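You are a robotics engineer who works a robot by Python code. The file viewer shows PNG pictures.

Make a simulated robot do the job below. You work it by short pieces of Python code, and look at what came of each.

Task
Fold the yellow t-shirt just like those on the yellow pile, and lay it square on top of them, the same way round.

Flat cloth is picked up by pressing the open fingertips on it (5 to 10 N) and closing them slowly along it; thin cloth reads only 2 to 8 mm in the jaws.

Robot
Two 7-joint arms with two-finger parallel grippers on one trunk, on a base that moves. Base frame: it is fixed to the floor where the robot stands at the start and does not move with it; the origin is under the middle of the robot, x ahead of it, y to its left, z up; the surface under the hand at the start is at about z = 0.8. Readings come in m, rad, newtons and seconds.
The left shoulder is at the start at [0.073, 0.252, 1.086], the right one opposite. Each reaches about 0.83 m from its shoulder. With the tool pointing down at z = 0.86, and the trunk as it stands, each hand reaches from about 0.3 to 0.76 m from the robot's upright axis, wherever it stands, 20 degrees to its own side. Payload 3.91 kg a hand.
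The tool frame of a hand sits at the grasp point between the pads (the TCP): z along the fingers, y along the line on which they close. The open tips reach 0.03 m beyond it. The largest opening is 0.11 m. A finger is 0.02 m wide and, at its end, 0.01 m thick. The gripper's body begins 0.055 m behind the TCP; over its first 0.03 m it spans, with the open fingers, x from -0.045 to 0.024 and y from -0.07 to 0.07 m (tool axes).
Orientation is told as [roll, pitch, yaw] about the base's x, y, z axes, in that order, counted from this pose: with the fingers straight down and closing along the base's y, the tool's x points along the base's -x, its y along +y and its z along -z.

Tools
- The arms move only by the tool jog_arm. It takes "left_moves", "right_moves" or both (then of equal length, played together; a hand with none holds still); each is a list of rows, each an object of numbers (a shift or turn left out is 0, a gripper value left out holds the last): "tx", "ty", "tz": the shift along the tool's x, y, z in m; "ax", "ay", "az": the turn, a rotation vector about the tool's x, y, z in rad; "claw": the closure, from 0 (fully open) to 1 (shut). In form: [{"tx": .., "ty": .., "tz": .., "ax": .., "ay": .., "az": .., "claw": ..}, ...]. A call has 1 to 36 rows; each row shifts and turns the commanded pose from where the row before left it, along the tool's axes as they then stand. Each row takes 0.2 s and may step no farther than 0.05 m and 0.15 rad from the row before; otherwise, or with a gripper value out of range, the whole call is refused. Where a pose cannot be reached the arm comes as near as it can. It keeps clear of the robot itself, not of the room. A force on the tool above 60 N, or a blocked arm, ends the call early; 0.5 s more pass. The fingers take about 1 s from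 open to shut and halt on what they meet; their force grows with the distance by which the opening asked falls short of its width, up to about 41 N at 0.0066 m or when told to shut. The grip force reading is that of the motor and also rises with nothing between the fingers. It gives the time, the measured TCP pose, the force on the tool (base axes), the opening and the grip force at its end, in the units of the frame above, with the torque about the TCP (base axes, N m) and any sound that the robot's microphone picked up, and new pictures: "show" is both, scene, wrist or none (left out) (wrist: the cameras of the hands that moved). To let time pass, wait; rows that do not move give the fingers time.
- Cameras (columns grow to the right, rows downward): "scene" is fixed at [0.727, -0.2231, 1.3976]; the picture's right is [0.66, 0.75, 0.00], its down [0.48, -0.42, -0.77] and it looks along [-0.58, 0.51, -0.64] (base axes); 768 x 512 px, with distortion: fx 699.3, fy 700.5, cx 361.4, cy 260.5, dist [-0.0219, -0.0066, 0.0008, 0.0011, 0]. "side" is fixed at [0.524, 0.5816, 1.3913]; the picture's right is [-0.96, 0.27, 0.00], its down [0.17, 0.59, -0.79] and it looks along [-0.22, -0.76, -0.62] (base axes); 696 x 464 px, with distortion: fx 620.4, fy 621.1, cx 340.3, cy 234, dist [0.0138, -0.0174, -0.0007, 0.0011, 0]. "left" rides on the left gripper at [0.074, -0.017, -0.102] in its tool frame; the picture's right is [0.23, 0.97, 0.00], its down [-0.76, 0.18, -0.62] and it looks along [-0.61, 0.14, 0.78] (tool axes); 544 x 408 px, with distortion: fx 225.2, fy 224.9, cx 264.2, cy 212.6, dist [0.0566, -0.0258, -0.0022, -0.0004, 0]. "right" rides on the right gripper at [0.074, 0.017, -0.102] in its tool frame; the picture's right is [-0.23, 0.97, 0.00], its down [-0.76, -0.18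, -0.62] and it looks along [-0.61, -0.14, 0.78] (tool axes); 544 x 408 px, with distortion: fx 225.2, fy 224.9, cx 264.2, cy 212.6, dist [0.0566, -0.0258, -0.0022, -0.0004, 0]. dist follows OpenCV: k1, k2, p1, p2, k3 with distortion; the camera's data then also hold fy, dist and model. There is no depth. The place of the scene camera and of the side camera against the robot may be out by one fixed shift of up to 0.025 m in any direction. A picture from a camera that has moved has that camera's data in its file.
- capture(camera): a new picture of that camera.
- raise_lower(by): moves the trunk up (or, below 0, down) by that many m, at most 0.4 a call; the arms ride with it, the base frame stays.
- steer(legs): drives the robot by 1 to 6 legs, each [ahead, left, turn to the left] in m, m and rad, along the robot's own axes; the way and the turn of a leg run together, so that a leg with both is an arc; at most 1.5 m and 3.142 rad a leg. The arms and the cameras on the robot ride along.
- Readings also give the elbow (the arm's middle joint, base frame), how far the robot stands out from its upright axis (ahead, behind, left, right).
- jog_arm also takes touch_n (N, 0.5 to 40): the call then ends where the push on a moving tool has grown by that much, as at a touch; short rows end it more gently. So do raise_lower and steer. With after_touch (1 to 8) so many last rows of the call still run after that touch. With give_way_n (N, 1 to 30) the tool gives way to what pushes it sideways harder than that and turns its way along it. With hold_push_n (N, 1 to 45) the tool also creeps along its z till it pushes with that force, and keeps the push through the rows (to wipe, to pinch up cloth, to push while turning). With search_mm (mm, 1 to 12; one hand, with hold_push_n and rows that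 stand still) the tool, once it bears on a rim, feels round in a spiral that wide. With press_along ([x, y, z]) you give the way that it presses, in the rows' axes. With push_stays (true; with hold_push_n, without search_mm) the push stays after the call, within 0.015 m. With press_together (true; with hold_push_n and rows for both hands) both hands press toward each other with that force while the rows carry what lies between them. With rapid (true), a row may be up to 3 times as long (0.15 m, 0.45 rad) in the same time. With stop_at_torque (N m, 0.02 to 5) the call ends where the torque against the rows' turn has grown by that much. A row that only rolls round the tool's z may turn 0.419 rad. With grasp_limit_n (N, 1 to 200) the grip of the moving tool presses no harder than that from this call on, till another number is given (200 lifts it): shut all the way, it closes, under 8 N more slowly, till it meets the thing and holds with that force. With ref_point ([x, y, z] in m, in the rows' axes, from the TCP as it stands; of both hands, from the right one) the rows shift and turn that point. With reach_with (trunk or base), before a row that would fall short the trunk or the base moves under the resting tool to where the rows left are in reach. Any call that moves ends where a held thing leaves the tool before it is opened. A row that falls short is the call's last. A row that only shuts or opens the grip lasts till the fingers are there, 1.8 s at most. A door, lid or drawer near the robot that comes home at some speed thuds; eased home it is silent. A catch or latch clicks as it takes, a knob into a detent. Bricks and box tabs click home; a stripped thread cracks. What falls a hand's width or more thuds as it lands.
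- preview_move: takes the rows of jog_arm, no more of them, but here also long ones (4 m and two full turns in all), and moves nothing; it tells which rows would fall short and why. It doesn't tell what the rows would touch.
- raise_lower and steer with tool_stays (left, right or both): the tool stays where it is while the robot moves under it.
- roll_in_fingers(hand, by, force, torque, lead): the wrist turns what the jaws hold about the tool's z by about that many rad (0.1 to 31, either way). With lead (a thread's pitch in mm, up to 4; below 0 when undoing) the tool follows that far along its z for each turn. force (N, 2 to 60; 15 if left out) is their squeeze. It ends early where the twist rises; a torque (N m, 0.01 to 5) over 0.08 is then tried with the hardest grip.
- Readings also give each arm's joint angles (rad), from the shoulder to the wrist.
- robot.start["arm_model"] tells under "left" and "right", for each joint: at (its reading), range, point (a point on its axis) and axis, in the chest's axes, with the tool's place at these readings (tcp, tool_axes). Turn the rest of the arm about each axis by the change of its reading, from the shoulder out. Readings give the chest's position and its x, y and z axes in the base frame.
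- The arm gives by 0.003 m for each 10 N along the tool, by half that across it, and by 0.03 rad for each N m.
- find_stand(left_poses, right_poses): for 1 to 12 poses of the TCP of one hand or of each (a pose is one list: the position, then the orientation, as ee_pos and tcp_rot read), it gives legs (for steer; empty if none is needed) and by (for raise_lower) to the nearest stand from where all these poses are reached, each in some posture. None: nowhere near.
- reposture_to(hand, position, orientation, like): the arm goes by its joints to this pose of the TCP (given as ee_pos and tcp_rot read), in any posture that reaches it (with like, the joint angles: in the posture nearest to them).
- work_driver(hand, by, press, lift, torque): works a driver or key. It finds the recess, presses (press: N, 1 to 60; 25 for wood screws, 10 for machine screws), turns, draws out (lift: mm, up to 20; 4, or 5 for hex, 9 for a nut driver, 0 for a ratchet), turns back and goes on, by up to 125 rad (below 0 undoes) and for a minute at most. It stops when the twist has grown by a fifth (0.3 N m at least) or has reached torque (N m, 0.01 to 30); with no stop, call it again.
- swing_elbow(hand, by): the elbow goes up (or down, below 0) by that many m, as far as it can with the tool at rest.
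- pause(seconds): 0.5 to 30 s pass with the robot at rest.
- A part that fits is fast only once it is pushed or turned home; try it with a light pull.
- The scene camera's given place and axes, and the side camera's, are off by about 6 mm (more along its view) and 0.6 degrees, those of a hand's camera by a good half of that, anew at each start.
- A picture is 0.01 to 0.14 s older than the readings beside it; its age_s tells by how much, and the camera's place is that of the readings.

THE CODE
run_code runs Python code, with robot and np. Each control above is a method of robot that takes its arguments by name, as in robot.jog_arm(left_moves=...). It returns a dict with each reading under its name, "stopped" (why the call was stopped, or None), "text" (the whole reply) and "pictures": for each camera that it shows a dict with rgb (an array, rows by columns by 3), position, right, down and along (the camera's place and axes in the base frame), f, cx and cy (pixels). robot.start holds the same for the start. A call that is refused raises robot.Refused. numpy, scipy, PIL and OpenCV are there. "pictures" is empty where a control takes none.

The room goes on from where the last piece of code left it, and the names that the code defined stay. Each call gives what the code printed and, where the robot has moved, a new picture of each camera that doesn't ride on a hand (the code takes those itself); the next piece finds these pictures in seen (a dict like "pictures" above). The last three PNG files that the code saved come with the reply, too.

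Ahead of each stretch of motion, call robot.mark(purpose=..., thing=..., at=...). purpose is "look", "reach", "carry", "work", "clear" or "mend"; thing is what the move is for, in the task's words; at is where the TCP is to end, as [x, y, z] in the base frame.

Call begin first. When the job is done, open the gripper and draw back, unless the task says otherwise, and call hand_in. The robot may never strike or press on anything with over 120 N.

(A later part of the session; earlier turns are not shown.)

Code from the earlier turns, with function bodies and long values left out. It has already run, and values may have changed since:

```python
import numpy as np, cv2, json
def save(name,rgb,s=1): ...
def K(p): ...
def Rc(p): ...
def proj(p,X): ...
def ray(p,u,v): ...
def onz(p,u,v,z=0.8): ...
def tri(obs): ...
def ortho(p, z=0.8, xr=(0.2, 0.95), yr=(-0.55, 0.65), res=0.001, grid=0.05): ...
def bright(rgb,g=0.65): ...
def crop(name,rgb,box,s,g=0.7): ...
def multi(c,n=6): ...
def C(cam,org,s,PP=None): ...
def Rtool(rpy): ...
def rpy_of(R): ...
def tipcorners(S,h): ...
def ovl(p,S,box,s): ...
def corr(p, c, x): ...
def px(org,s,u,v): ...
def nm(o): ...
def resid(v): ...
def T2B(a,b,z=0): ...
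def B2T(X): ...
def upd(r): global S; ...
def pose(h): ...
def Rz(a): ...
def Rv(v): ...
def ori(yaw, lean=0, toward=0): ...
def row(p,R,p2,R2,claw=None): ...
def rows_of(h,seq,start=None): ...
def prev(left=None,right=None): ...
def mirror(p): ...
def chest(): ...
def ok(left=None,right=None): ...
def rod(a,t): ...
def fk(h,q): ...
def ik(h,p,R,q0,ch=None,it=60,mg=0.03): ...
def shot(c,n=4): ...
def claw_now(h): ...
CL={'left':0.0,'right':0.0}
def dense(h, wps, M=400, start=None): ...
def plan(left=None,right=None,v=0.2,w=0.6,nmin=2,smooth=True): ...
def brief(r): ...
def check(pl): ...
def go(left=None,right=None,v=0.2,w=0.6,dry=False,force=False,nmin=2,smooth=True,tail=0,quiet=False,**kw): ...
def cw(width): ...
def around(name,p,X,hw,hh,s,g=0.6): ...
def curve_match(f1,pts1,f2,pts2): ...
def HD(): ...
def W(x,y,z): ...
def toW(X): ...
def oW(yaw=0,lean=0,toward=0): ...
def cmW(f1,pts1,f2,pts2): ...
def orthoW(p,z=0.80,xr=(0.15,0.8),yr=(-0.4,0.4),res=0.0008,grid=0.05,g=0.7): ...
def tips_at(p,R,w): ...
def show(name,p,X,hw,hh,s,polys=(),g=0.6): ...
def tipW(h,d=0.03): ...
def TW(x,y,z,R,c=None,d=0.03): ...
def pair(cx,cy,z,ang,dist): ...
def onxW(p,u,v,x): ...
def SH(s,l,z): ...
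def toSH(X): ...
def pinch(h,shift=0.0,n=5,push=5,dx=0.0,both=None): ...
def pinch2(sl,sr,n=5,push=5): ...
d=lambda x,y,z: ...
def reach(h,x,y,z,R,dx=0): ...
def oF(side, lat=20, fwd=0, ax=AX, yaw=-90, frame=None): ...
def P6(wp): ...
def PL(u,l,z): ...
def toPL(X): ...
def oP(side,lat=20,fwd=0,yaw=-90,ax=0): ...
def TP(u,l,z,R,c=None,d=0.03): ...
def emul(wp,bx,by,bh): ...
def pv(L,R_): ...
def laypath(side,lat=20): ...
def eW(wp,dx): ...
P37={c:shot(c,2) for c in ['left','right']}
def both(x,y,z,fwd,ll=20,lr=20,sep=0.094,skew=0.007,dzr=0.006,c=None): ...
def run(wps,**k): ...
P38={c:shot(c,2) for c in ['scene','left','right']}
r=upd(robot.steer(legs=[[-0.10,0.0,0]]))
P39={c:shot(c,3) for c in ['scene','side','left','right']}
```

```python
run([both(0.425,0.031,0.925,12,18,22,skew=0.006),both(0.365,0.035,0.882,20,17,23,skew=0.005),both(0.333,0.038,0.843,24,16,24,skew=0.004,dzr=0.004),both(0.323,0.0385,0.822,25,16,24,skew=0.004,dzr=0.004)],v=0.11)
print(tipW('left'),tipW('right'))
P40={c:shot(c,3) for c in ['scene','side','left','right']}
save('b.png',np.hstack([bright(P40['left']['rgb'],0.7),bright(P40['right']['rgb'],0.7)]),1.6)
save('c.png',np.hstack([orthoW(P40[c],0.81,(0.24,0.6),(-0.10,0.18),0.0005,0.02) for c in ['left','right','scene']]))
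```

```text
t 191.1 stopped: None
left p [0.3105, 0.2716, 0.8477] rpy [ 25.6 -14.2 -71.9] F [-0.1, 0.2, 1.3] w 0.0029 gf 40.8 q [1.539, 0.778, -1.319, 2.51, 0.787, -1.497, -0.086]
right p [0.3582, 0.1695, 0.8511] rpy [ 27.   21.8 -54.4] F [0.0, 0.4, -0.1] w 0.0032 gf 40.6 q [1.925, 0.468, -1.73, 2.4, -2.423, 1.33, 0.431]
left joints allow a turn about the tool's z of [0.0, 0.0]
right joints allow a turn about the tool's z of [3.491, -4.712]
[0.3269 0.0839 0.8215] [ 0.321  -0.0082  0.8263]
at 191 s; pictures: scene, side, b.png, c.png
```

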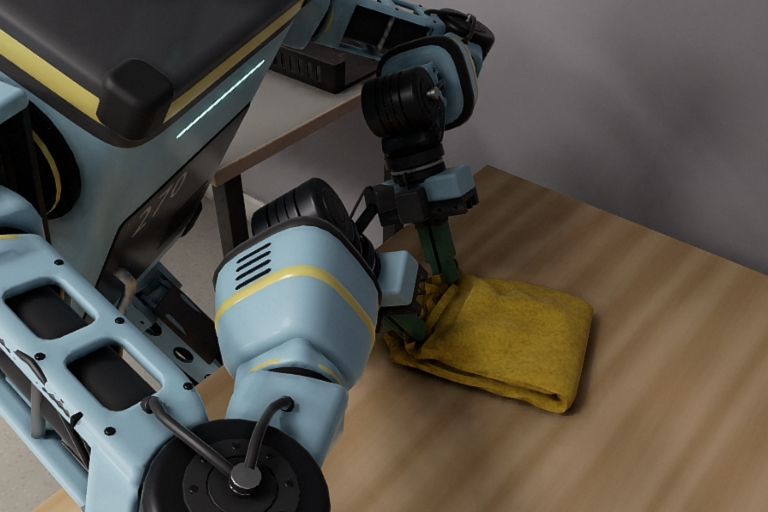

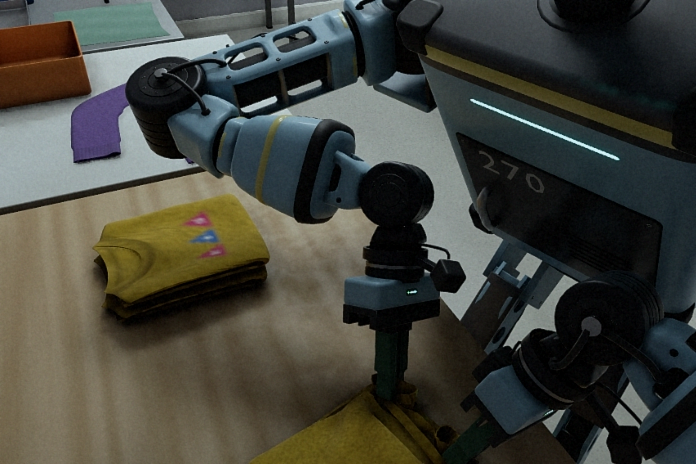

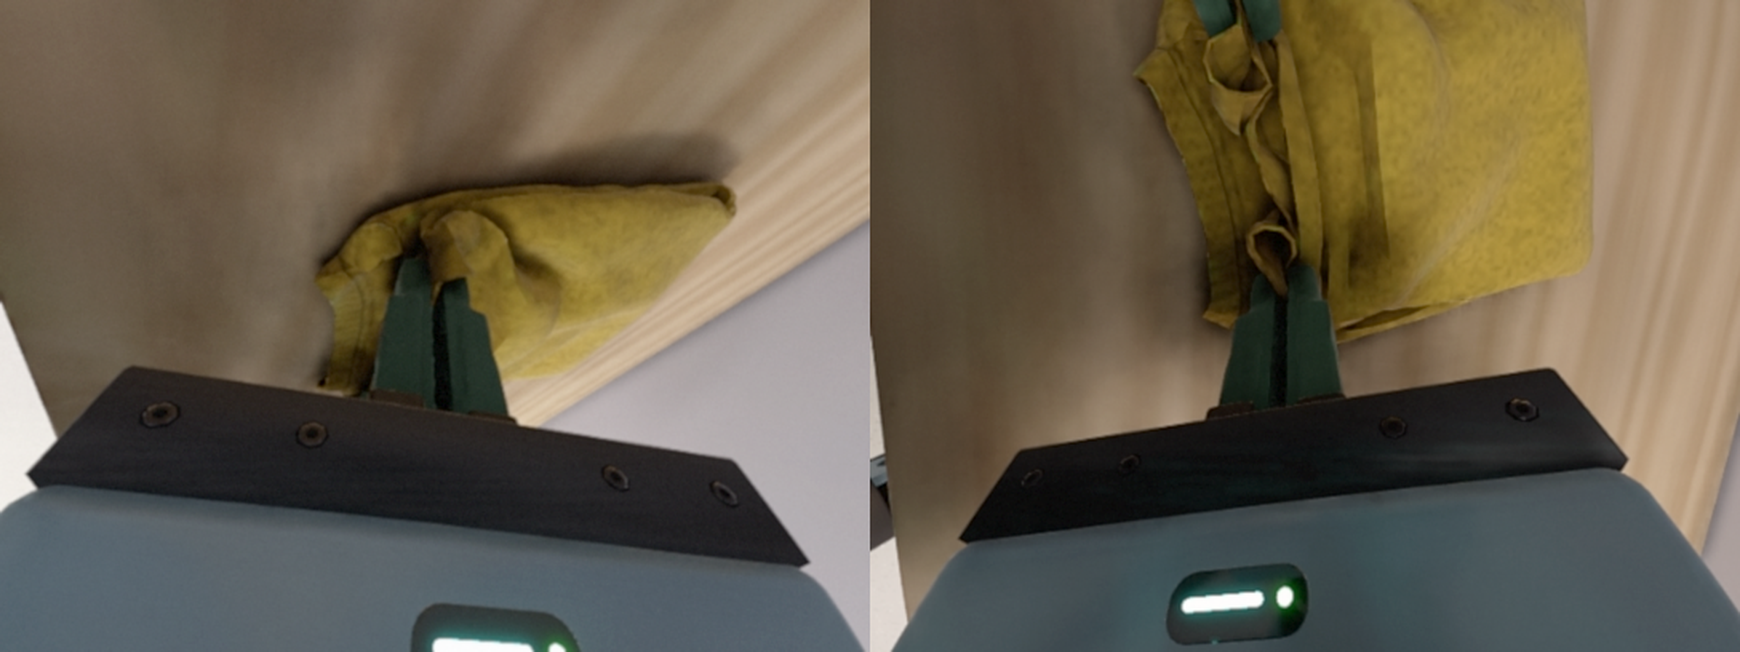

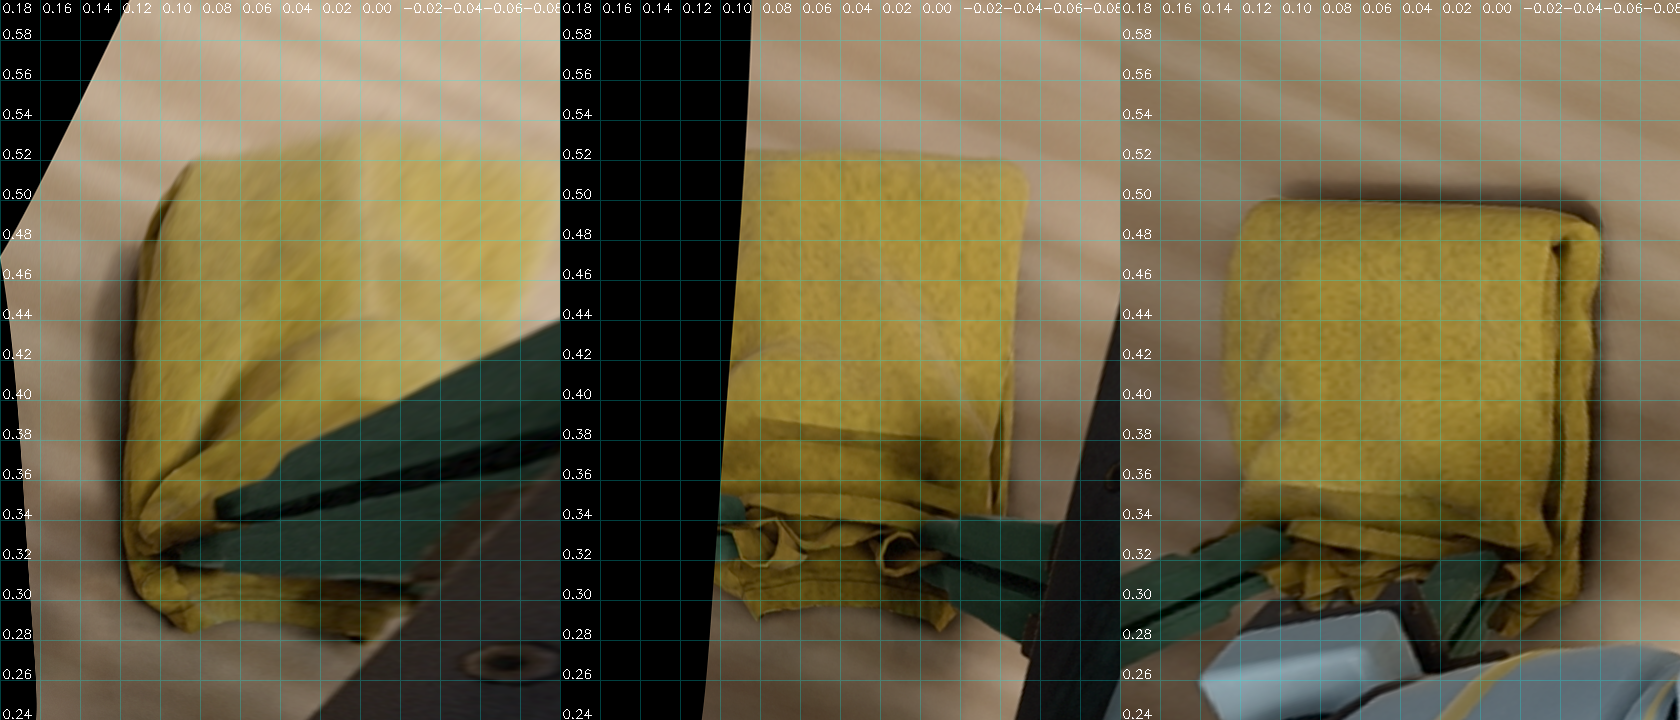

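```python
robot.mark(purpose='reach',thing='folded yellow t-shirt',at=[float(x) for x in TW(0.307,0.10,0.81,oF('left',16,12))[0]])
run([both(0.321,0.0385,0.823,23,16,24,skew=0.004,dzr=0.004,c=cw(0.012)),both(0.311,0.0385,0.828,17,16,24,skew=0.004,dzr=0.004,c=cw(0.034)),both(0.303,0.0385,0.852,12,15,20,sep=0.12,skew=0.004,dzr=0.003,c=cw(0.05))],v=0.06)
print(tipW('left'),tipW('right'))
P41={c:shot(c,3) for c in ['scene','side','left','right']}
save('b.png',np.hstack([bright(P41['left']['rgb'],0.7),bright(P41['right']['rgb'],0.7)]),1.6)
save('c.png',np.hstack([orthoW(P41[c],0.81,(0.24,0.6),(-0.10,0.18),0.0005,0.02) for c in ['left','right','scene']]))
ms=show('a.png',P41['scene'],W(0.39,0.03,0.82),130,90,5)
```

```text
t 193.1 stopped: None
left p [0.2877, 0.2769, 0.8806] rpy [ 12.6 -15.  -67.9] F [-0.3, 0.1, 0.4] w 0.0505 gf 0.1 q [1.628, 0.799, -1.192, 2.492, 1.187, -1.566, -0.075]
right p [0.3517, 0.1526, 0.8824] rpy [ 12.6  19.3 -60.3] F [-0.3, 0.1, -0.3] w 0.05 gf 0.0 q [2.026, 0.492, -1.618, 2.37, -1.995, 1.312, 0.368]
left joints allow a turn about the tool's z of [2.967, -3.316]
right joints allow a turn about the tool's z of [2.967, -4.189]
[0.3035 0.1001 0.8523] [ 0.3013 -0.0217  0.8548]
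at 193 s; pictures: scene, side, b.png, c.png, a.png
```

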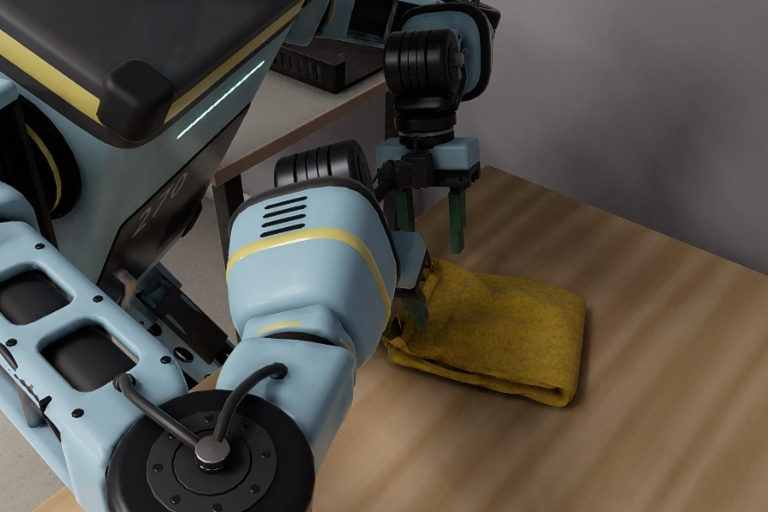

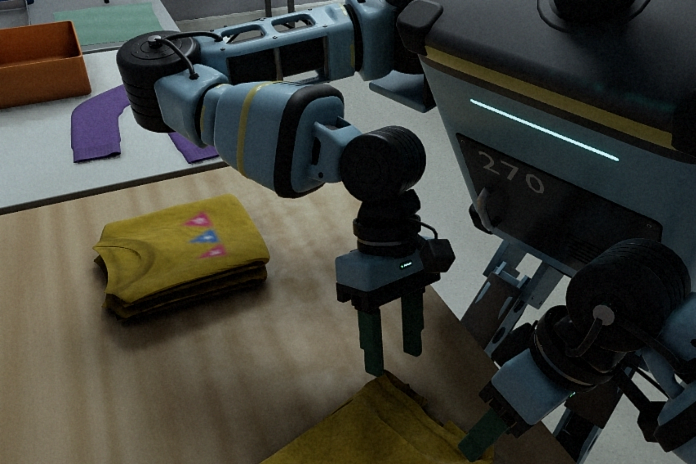

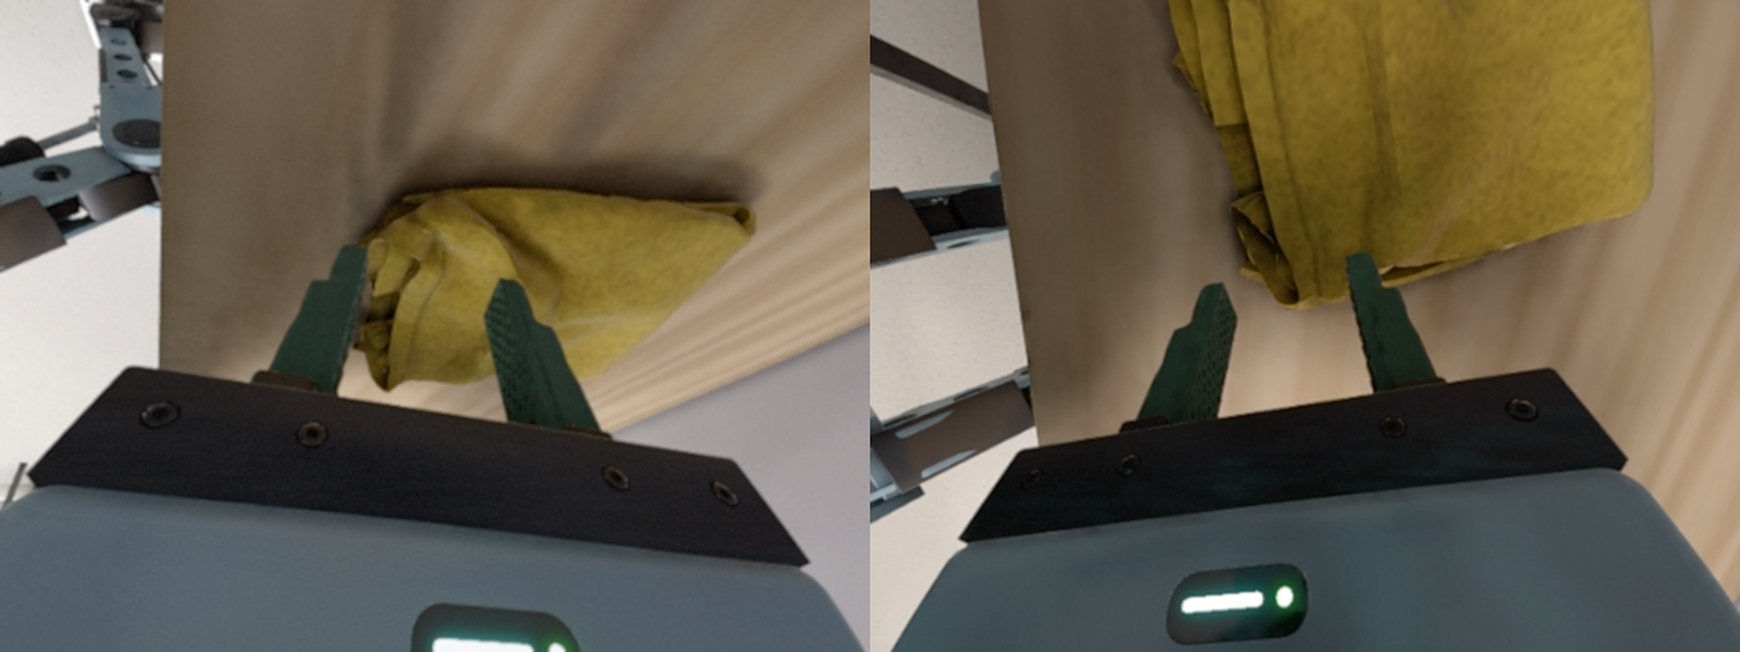

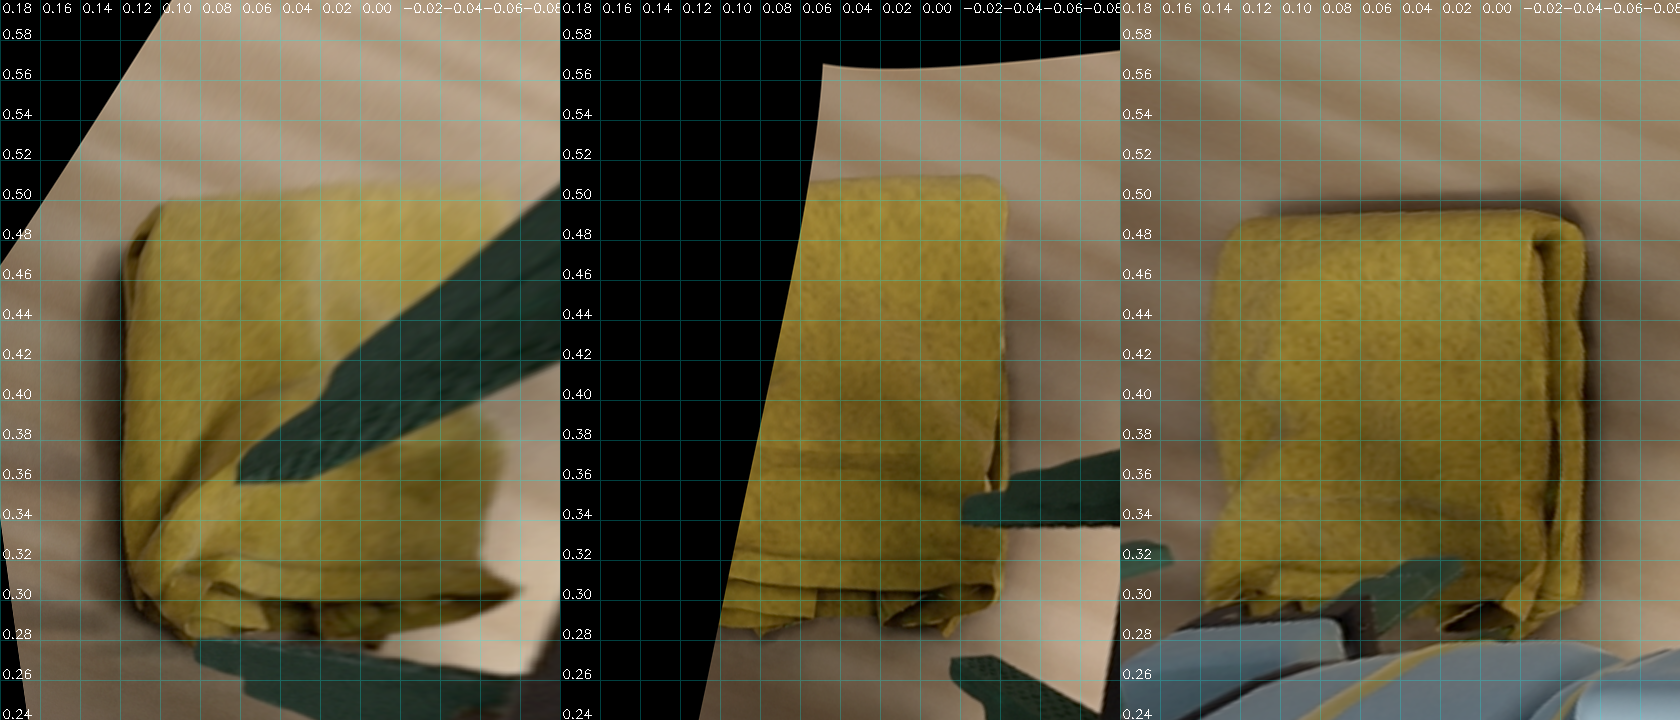

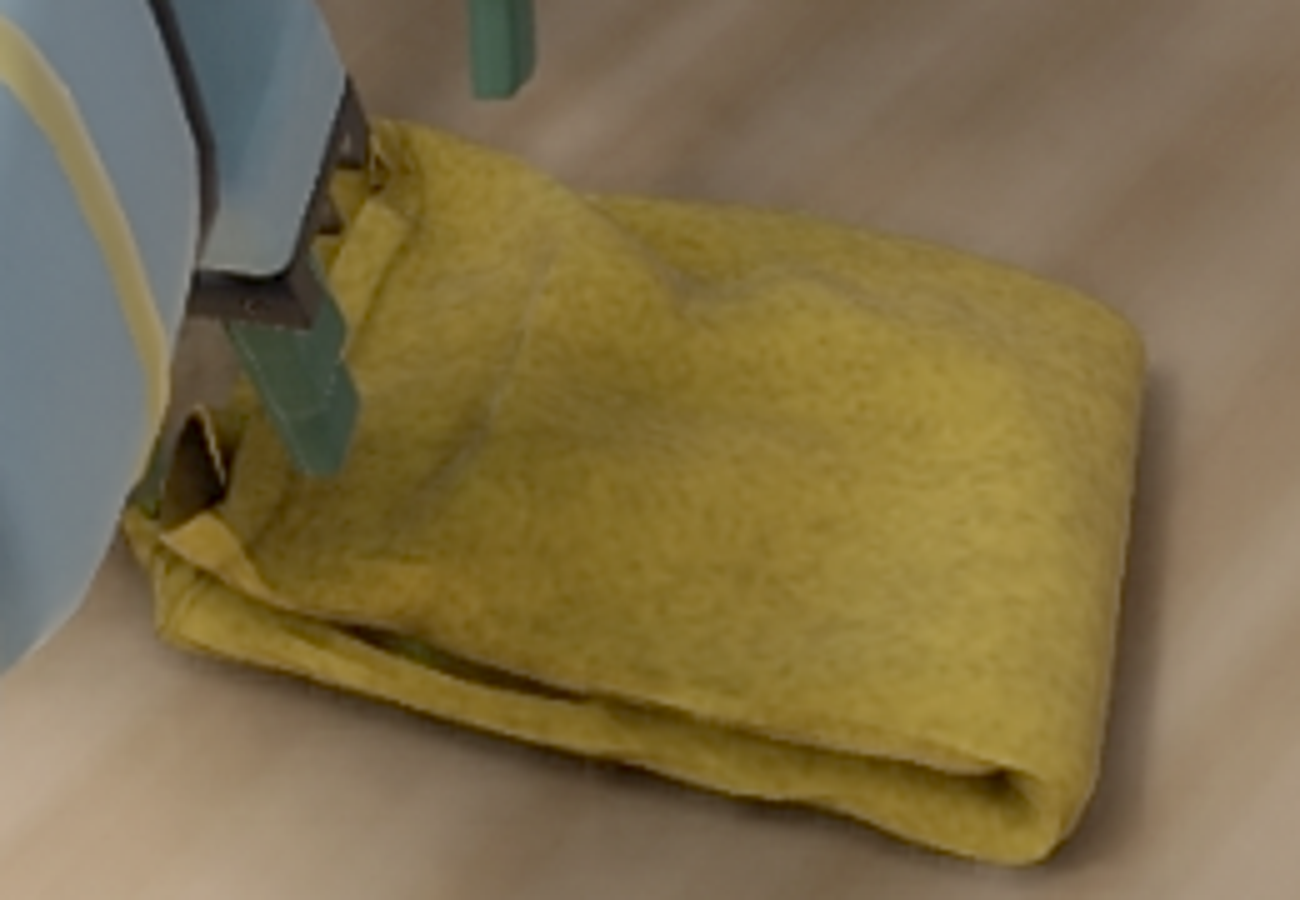

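```python
def oG(side,lat,fwd): return oF(side,lat,fwd,ax=0.0)
LL,LR=10,13
go(left=[TW(0.298,0.099,0.835,oG('left',LL+2,9),cw(0.048)),TW(0.298,0.098,0.811,oG('left',LL,8))],
   right=[TW(0.299,-0.022,0.838,oG('right',LR+2,9),cw(0.048)),TW(0.299,-0.021,0.814,oG('right',LR,8))],v=0.05,w=0.3,quiet=True)
r=upd(robot.jog_arm(left_moves=[{}]*6,right_moves=[{}]*6,hold_push_n=5)); brief(r)
print(tipW('left'),tipW('right'),r['left_ft_torque'],r['right_ft_torque'])
P42={c:shot(c,3) for c in ['scene','left','right']}
save('b.png',np.hstack([crop(None,P42[c]['rgb'],(130,60,400,280),3.2) for c in ['left','right']]))
```

```text
t 196.8 stopped: None
left p [0.2874, 0.2703, 0.8346] rpy [  8.5  -9.9 -63.1] F [-0.3, -0.1, 1.4] w 0.0485 gf 0.4 q [1.574, 0.723, -1.297, 2.423, 1.089, -1.627, 0.0]
right p [0.3505, 0.1566, 0.8383] rpy [  8.8  12.8 -59.7] F [-0.1, -0.5, 3.4] w 0.048 gf 0.1 q [1.976, 0.415, -1.689, 2.262, -1.981, 1.342, 0.302]
left joints allow a turn about the tool's z of [3.142, -3.142]
right joints allow a turn about the tool's z of [3.142, -3.491]
[0.2987 0.0974 0.8054] [ 0.3002 -0.0207  0.8094] [-0.01, -0.09, -0.01] [-0.1, 0.0, 0.08]
at 201 s; pictures: scene, side, b.png
```

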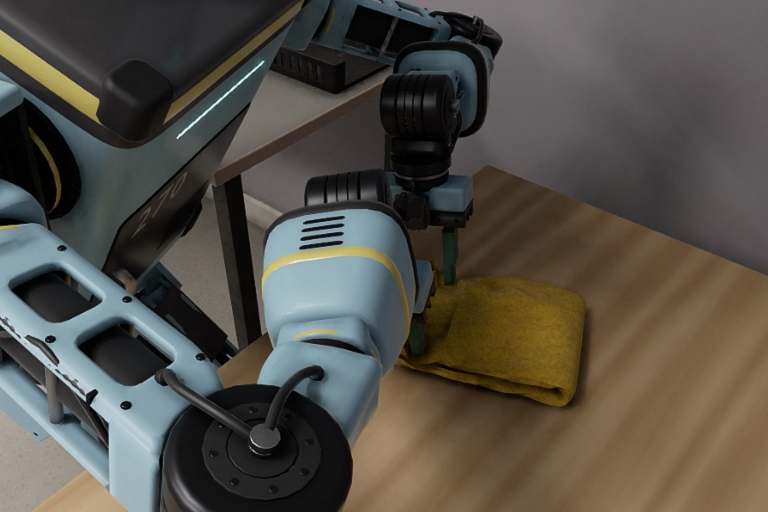

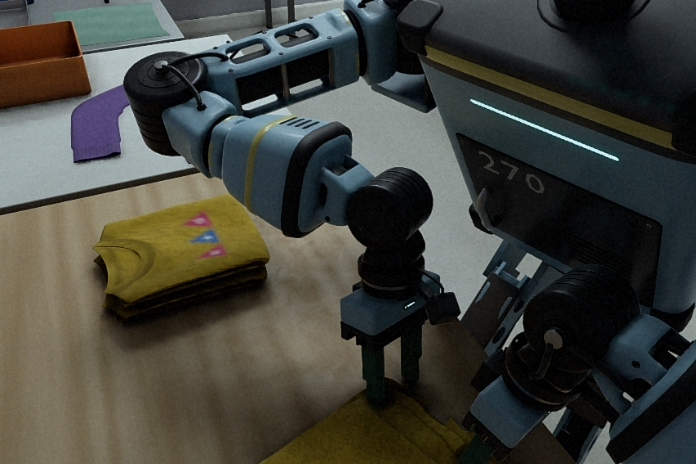

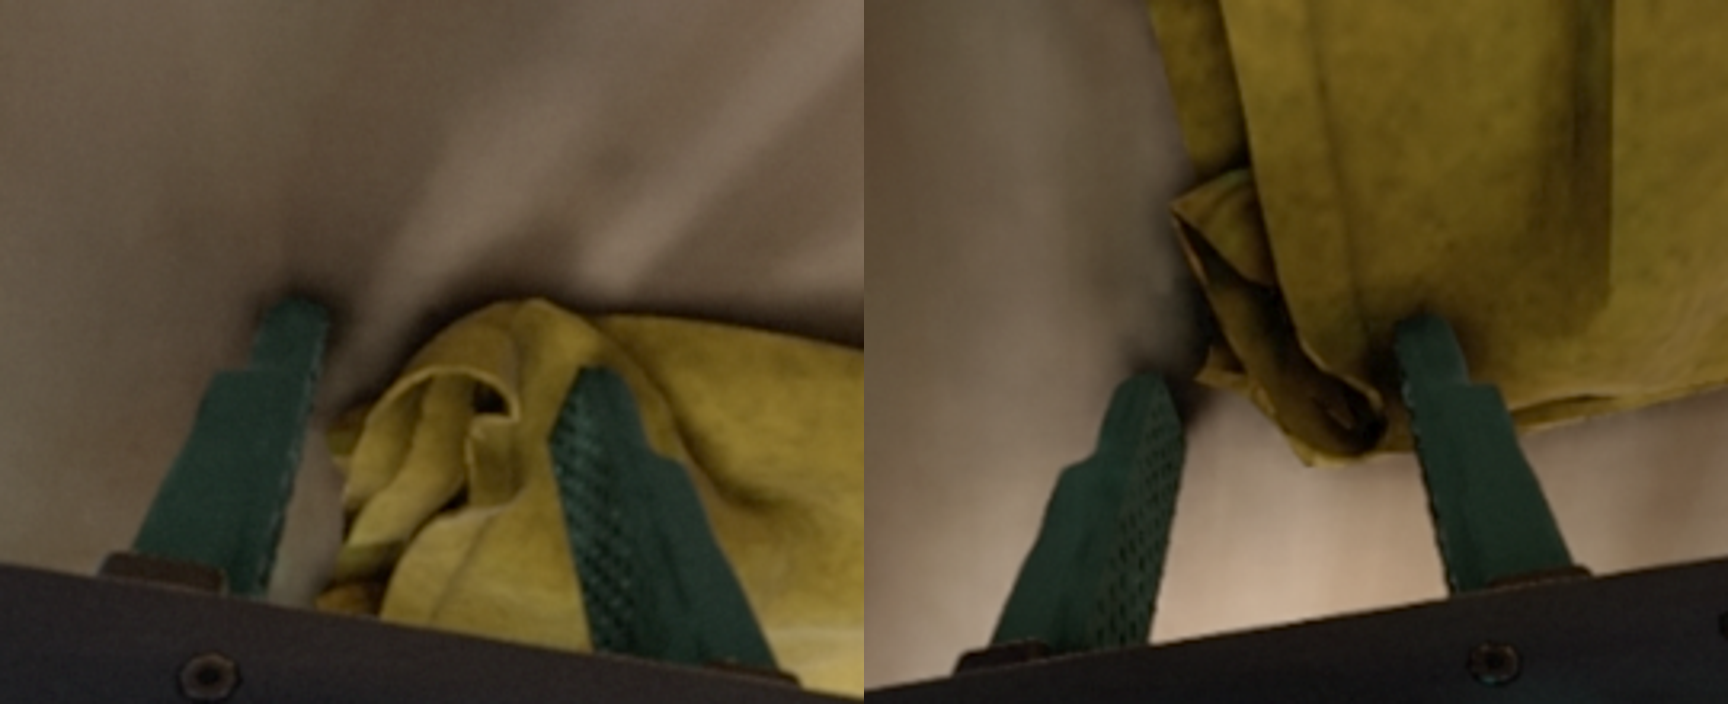

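```python
rows={}
for h,lat in(('left',LL),('right',LR)):
    t=tipW(h); w0=0.048; th0=np.radians(8.3)
    xf=t[0]+w0/2*np.cos(th0); z0=t[2]-(w0/2+0.008)*np.sin(th0)
    seq=[]
    for w_,th in [(0.048,9.2),(0.048,10),(0.048,10),(0.048,10),(0.042,11),(0.036,12.2),(0.030,13.8),(0.024,15.8),(0.018,18),(0.012,19.5),(0.006,20)]:
        a=np.radians(th); ww=max(w_,0.010)
        seq.append(TW(xf-ww/2*np.cos(a),t[1],z0+(ww/2+0.008)*np.sin(a),oG(h,lat,th),cw(w_)))
    rows[h]=rows_of(h,seq)+[{'claw':1.0},{'claw':1.0}]
    print(h,np.round([toW(s[0]+0.03*s[1][:,2]) for s in seq],4)[[0,3,6,-1]])
print(robot.preview_move(left_moves=rows['left'],right_moves=rows['right'])['text'])
r=upd(robot.jog_arm(left_moves=rows['left'],right_moves=rows['right'],hold_push_n=5)); CL['left']=CL['right']=1.0; brief(r)
print(tipW('left'),tipW('right'),r['left_ft_torque'],r['right_ft_torque'])
P43={c:shot(c,3) for c in ['scene','left','right']}
save('b.png',np.hstack([crop(None,P43[c]['rgb'],(130,30,400,280),3.2) for c in ['left','right']]))
```

```text
left [[0.2988 0.0974 0.8059]
 [0.2988 0.0974 0.8063]
 [0.3079 0.0974 0.8062]
 [0.3178 0.0974 0.8052]]
right [[ 0.3003 -0.0207  0.8099]
 [ 0.3003 -0.0207  0.8103]
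 [ 0.3094 -0.0207  0.8103]
 [ 0.3193 -0.0207  0.8092]]
every row is in reach
t 203.8 stopped: None
left p [0.2988, 0.276, 0.8342] rpy [ 20.3  -9.5 -65.3] F [-0.4, 1.2, 6.5] w 0.0043 gf 40.3 q [1.559, 0.731, -1.354, 2.485, 0.836, -1.627, 0.014]
right p [0.3609, 0.163, 0.8382] rpy [ 20.4  12.5 -57.4] F [-0.9, 0.2, 6.0] w 0.0042 gf 40.7 q [1.977, 0.396, -1.742, 2.318, -2.213, 1.405, 0.387]
left joints allow a turn about the tool's z of [3.84, -3.316]
right joints allow a turn about the tool's z of [3.316, -4.363]
[0.3172 0.0969 0.8064] [ 0.318  -0.0199  0.8107] [0.0, -0.07, -0.02] [-0.06, 0.05, 0.06]
at 204 s; pictures: scene, side, b.png
```

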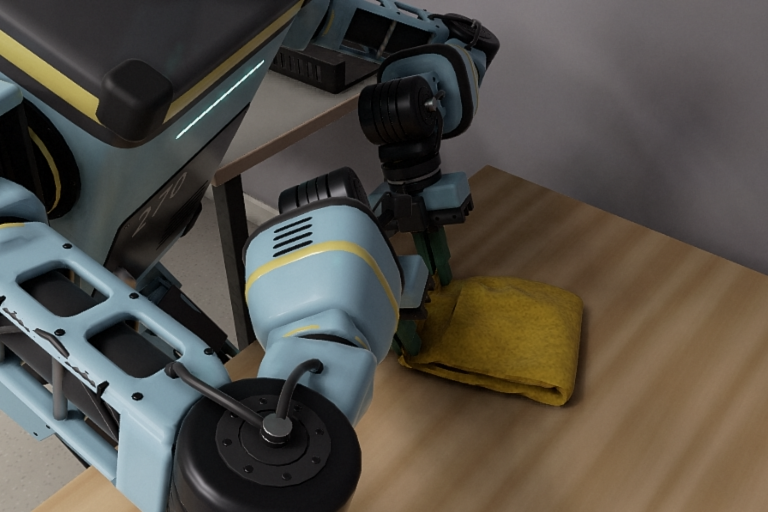

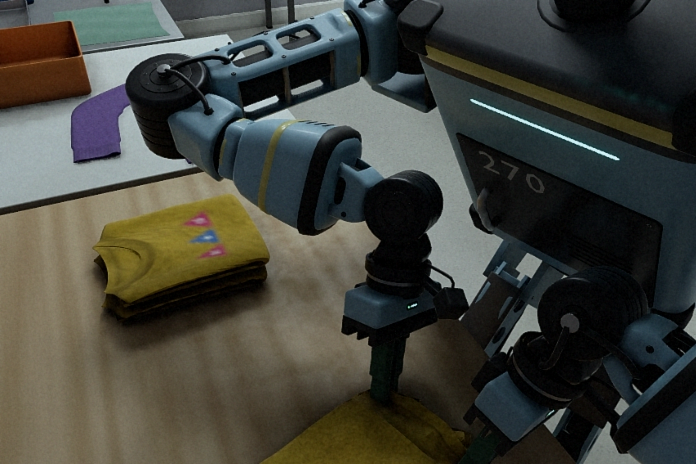

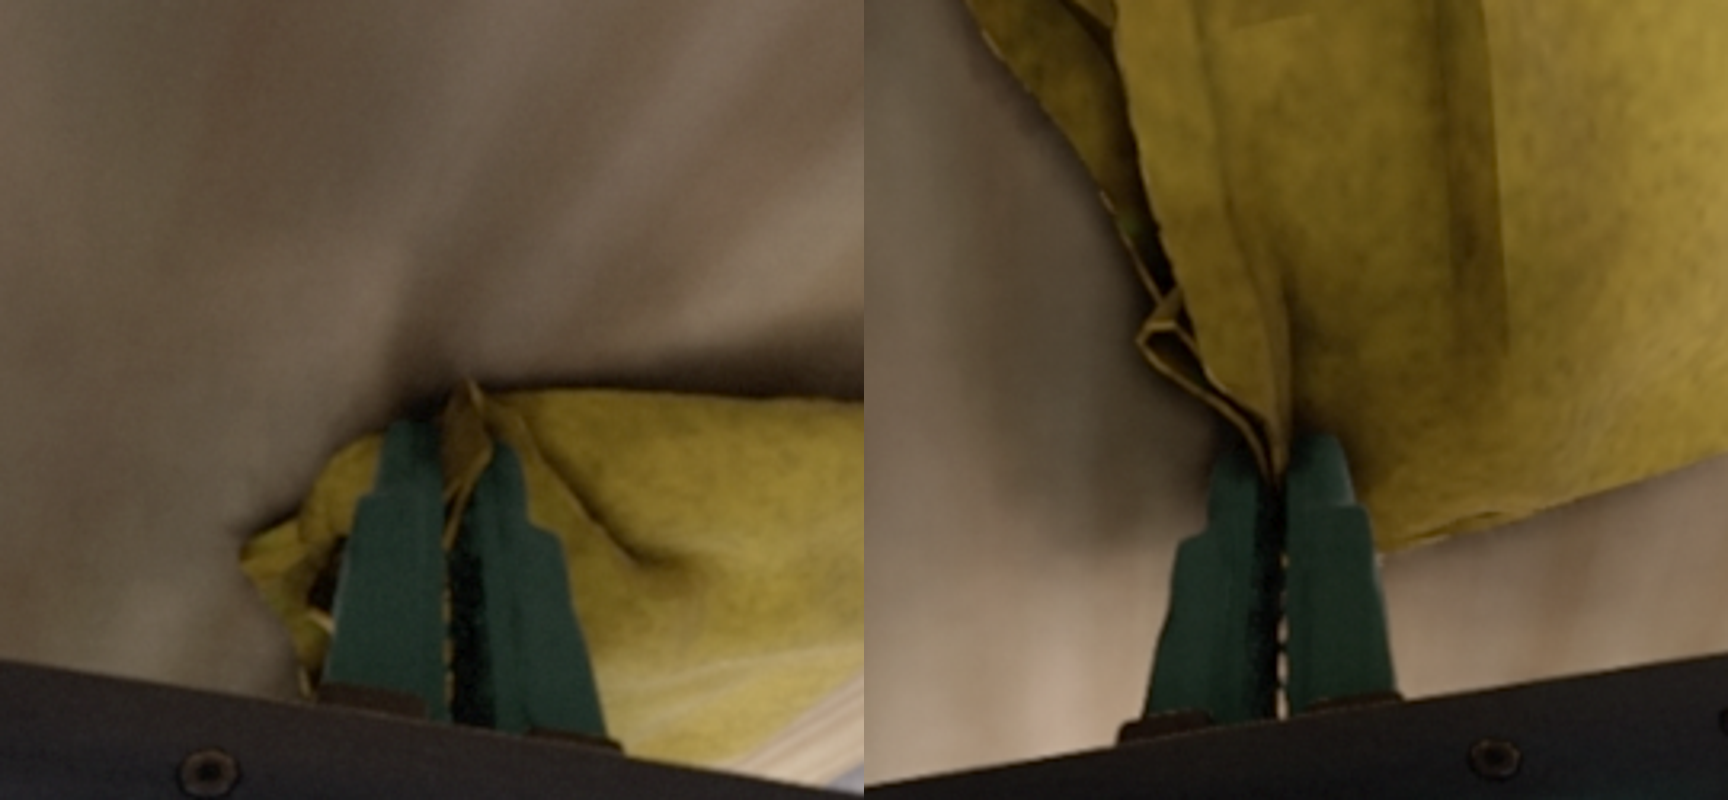

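```python
robot.mark(purpose='carry',thing='folded yellow t-shirt',at=[float(x) for x in TP(0.185,0.058,0.85,oP('left',15,-25))[0]])
tl,tr=tipW('left'),tipW('right')
go(left=[TW(tl[0]+0.012,tl[1],tl[2]+0.04,oG('left',LL,20))],right=[TW(tr[0]+0.012,tr[1],tr[2]+0.04,oG('right',LR,20))],v=0.06)
P44={c:shot(c,3) for c in ['scene','side','left','right']}
save('b.png',np.hstack([crop(None,P44[c]['rgb'],(130,0,400,280),3.2) for c in ['left','right']]))
ms=show('a.png',P44['scene'],W(0.39,0.03,0.82),130,90,5)
show('c.png',P44['side'],W(0.33,0.03,0.83),110,70,6)
```

```text
t 205.4 stopped: None
left p [0.3101, 0.2822, 0.8726] rpy [ 20.   -9.5 -64.7] F [-0.4, -0.1, 0.5] w 0.0042 gf 40.6 q [1.641, 0.71, -1.265, 2.475, 0.983, -1.681, 0.014]
right p [0.3721, 0.1698, 0.8762] rpy [ 20.1  12.  -56.9] F [-0.5, 0.4, -0.3] w 0.0041 gf 41.4 q [2.049, 0.405, -1.656, 2.302, -2.077, 1.424, 0.325]
left joints allow a turn about the tool's z of [3.665, -3.142]
right joints allow a turn about the tool's z of [3.142, -4.014]
at 205 s; pictures: scene, side, b.png, a.png, c.png
```

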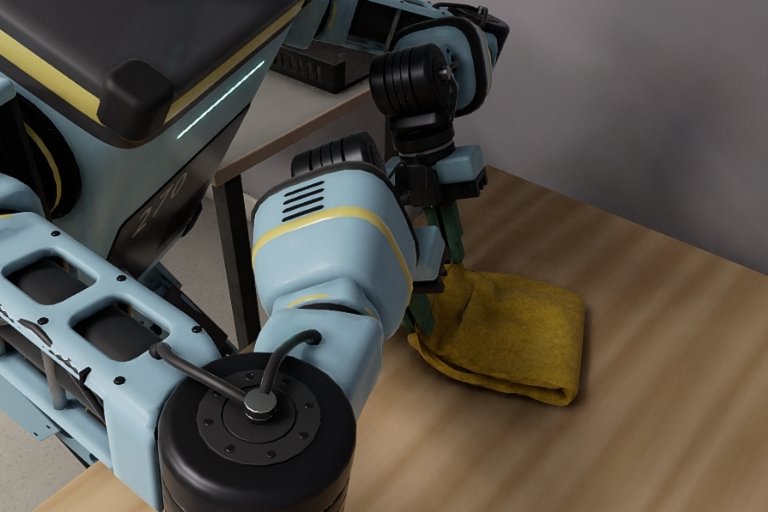

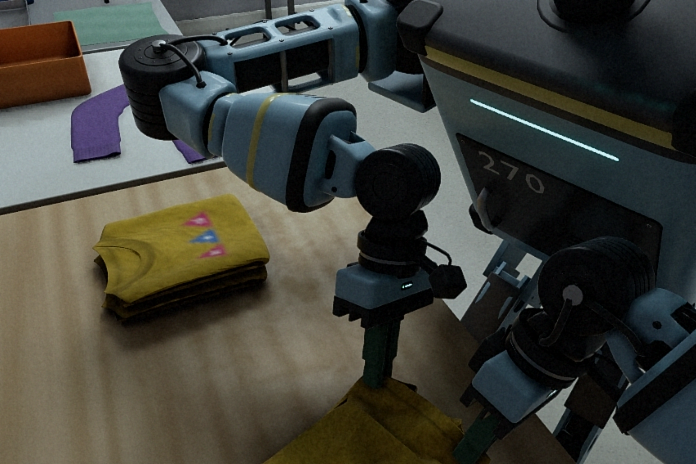

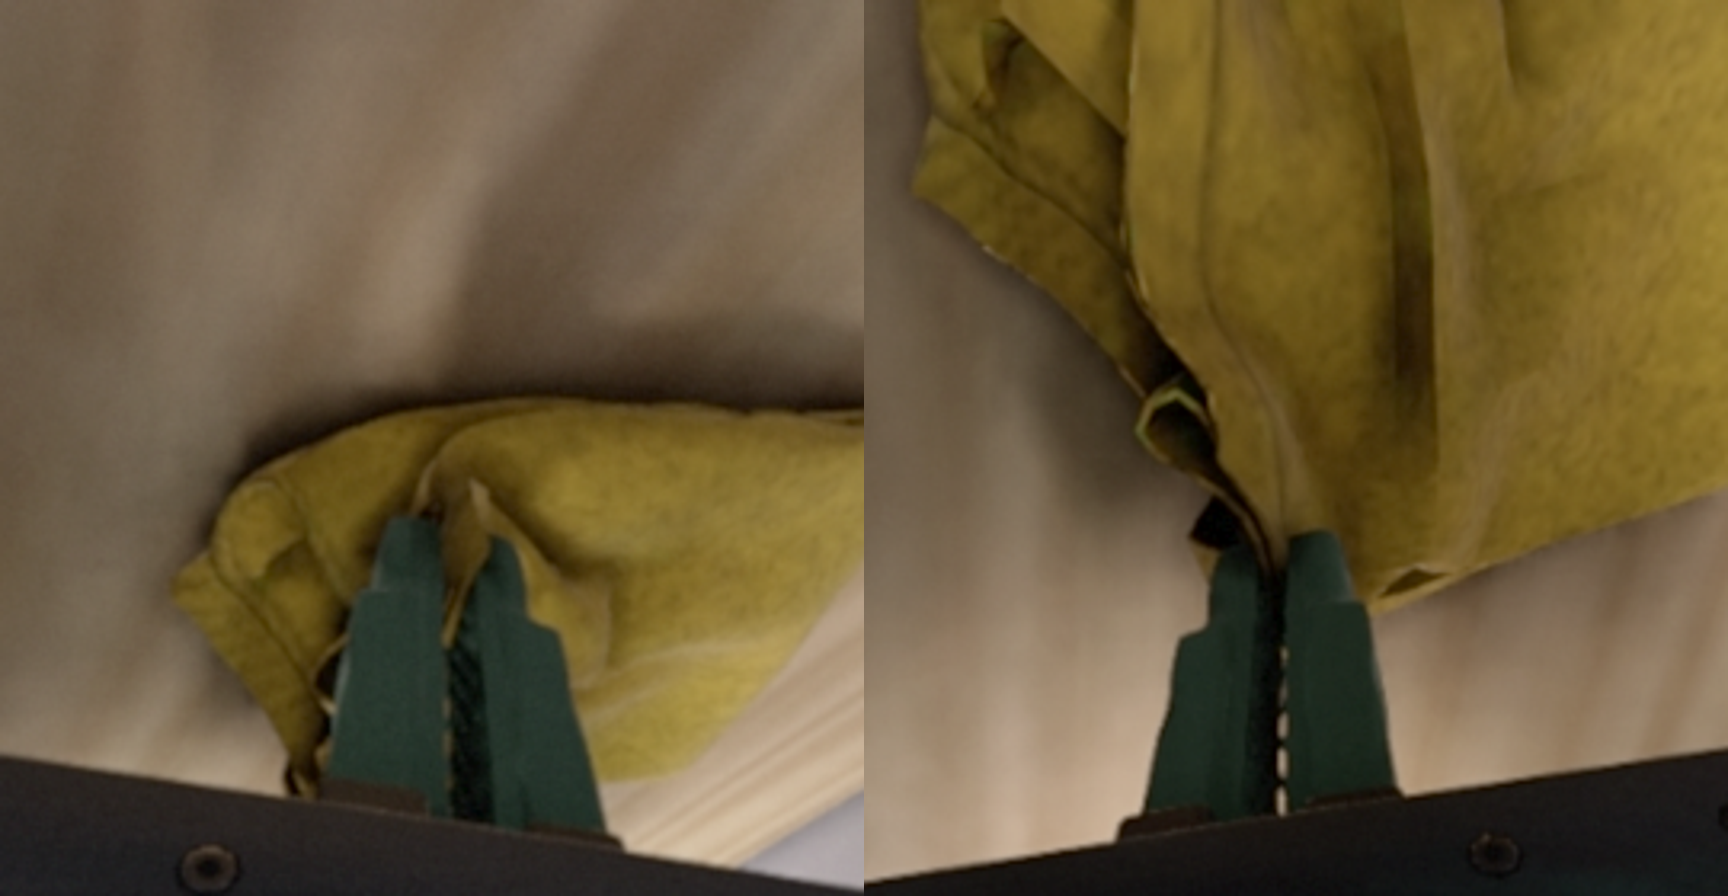

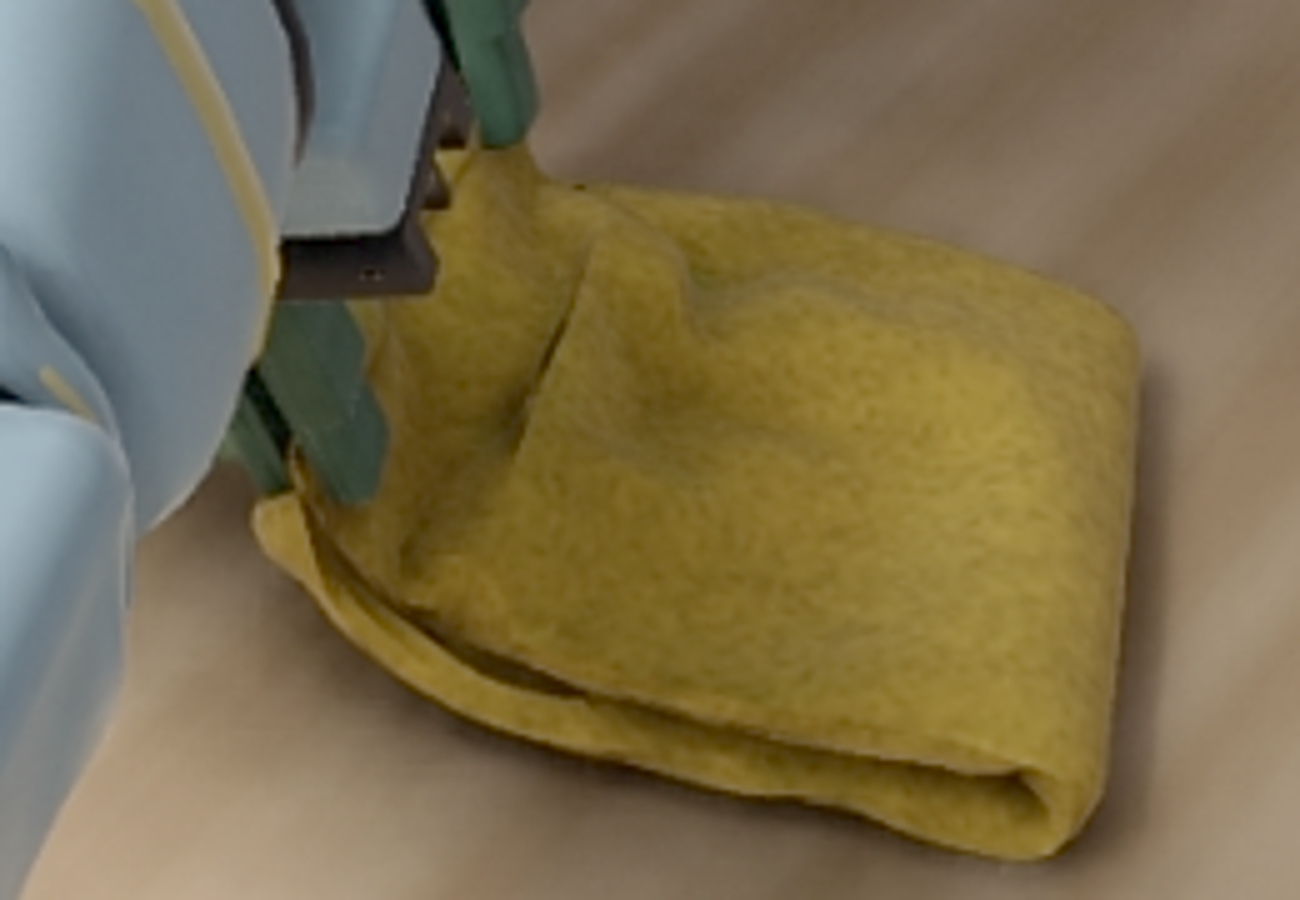

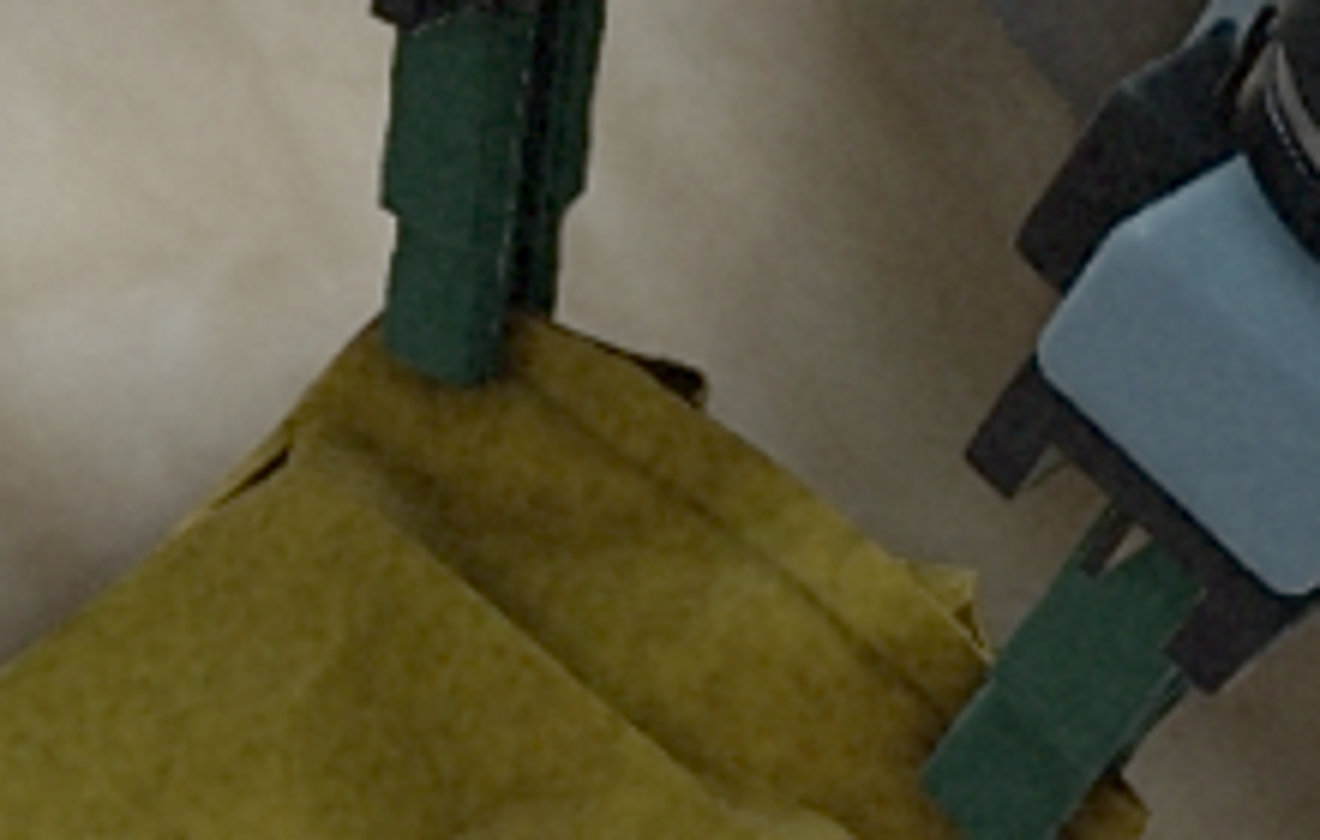

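```python
cl=lambda u,v:(P44['left'],130+u/3.2-0.5,v/3.2-0.5); cr=lambda u,v:(P44['right'],130+(u-864)/3.2-0.5,v/3.2-0.5)
X,r=tri([cl(172,592),cr(913,190)]); print('collar pt',np.round(toW(X),4),r)
X,r=tri([cl(207,552),cr(932,115)]); print('collar seam',np.round(toW(X),4),r)
for uv in [(172,592),(207,552),(222,505),(260,470),(320,440),(400,410),(540,398)]: print(uv,np.round(toW(onz(*cl(*uv),0.802)),4))
save('c.png',np.hstack([orthoW(P44[c],0.802,(0.24,0.42),(-0.06,0.16),0.0003,0.02) for c in ['left','right']]))
save('b.png',np.hstack([bright(P44['left']['rgb'],0.6),bright(P44['right']['rgb'],0.6)]),1.6)
```

```text
collar pt [0.2819 0.0641 0.8122] [0.0027 0.0027]
collar seam [0.2899 0.0749 0.8107] [0.0027 0.0027]
(172, 592) [0.2797 0.0539 0.802 ]
(207, 552) [0.2882 0.0669 0.802 ]
(222, 505) [0.2915 0.081  0.802 ]
(260, 470) [0.2996 0.0908 0.802 ]
(320, 440) [0.3123 0.0991 0.802 ]
(400, 410) [0.3294 0.1075 0.802 ]
(540, 398) [0.3629 0.1125 0.802 ]
at 205 s; pictures: c.png, b.png
```

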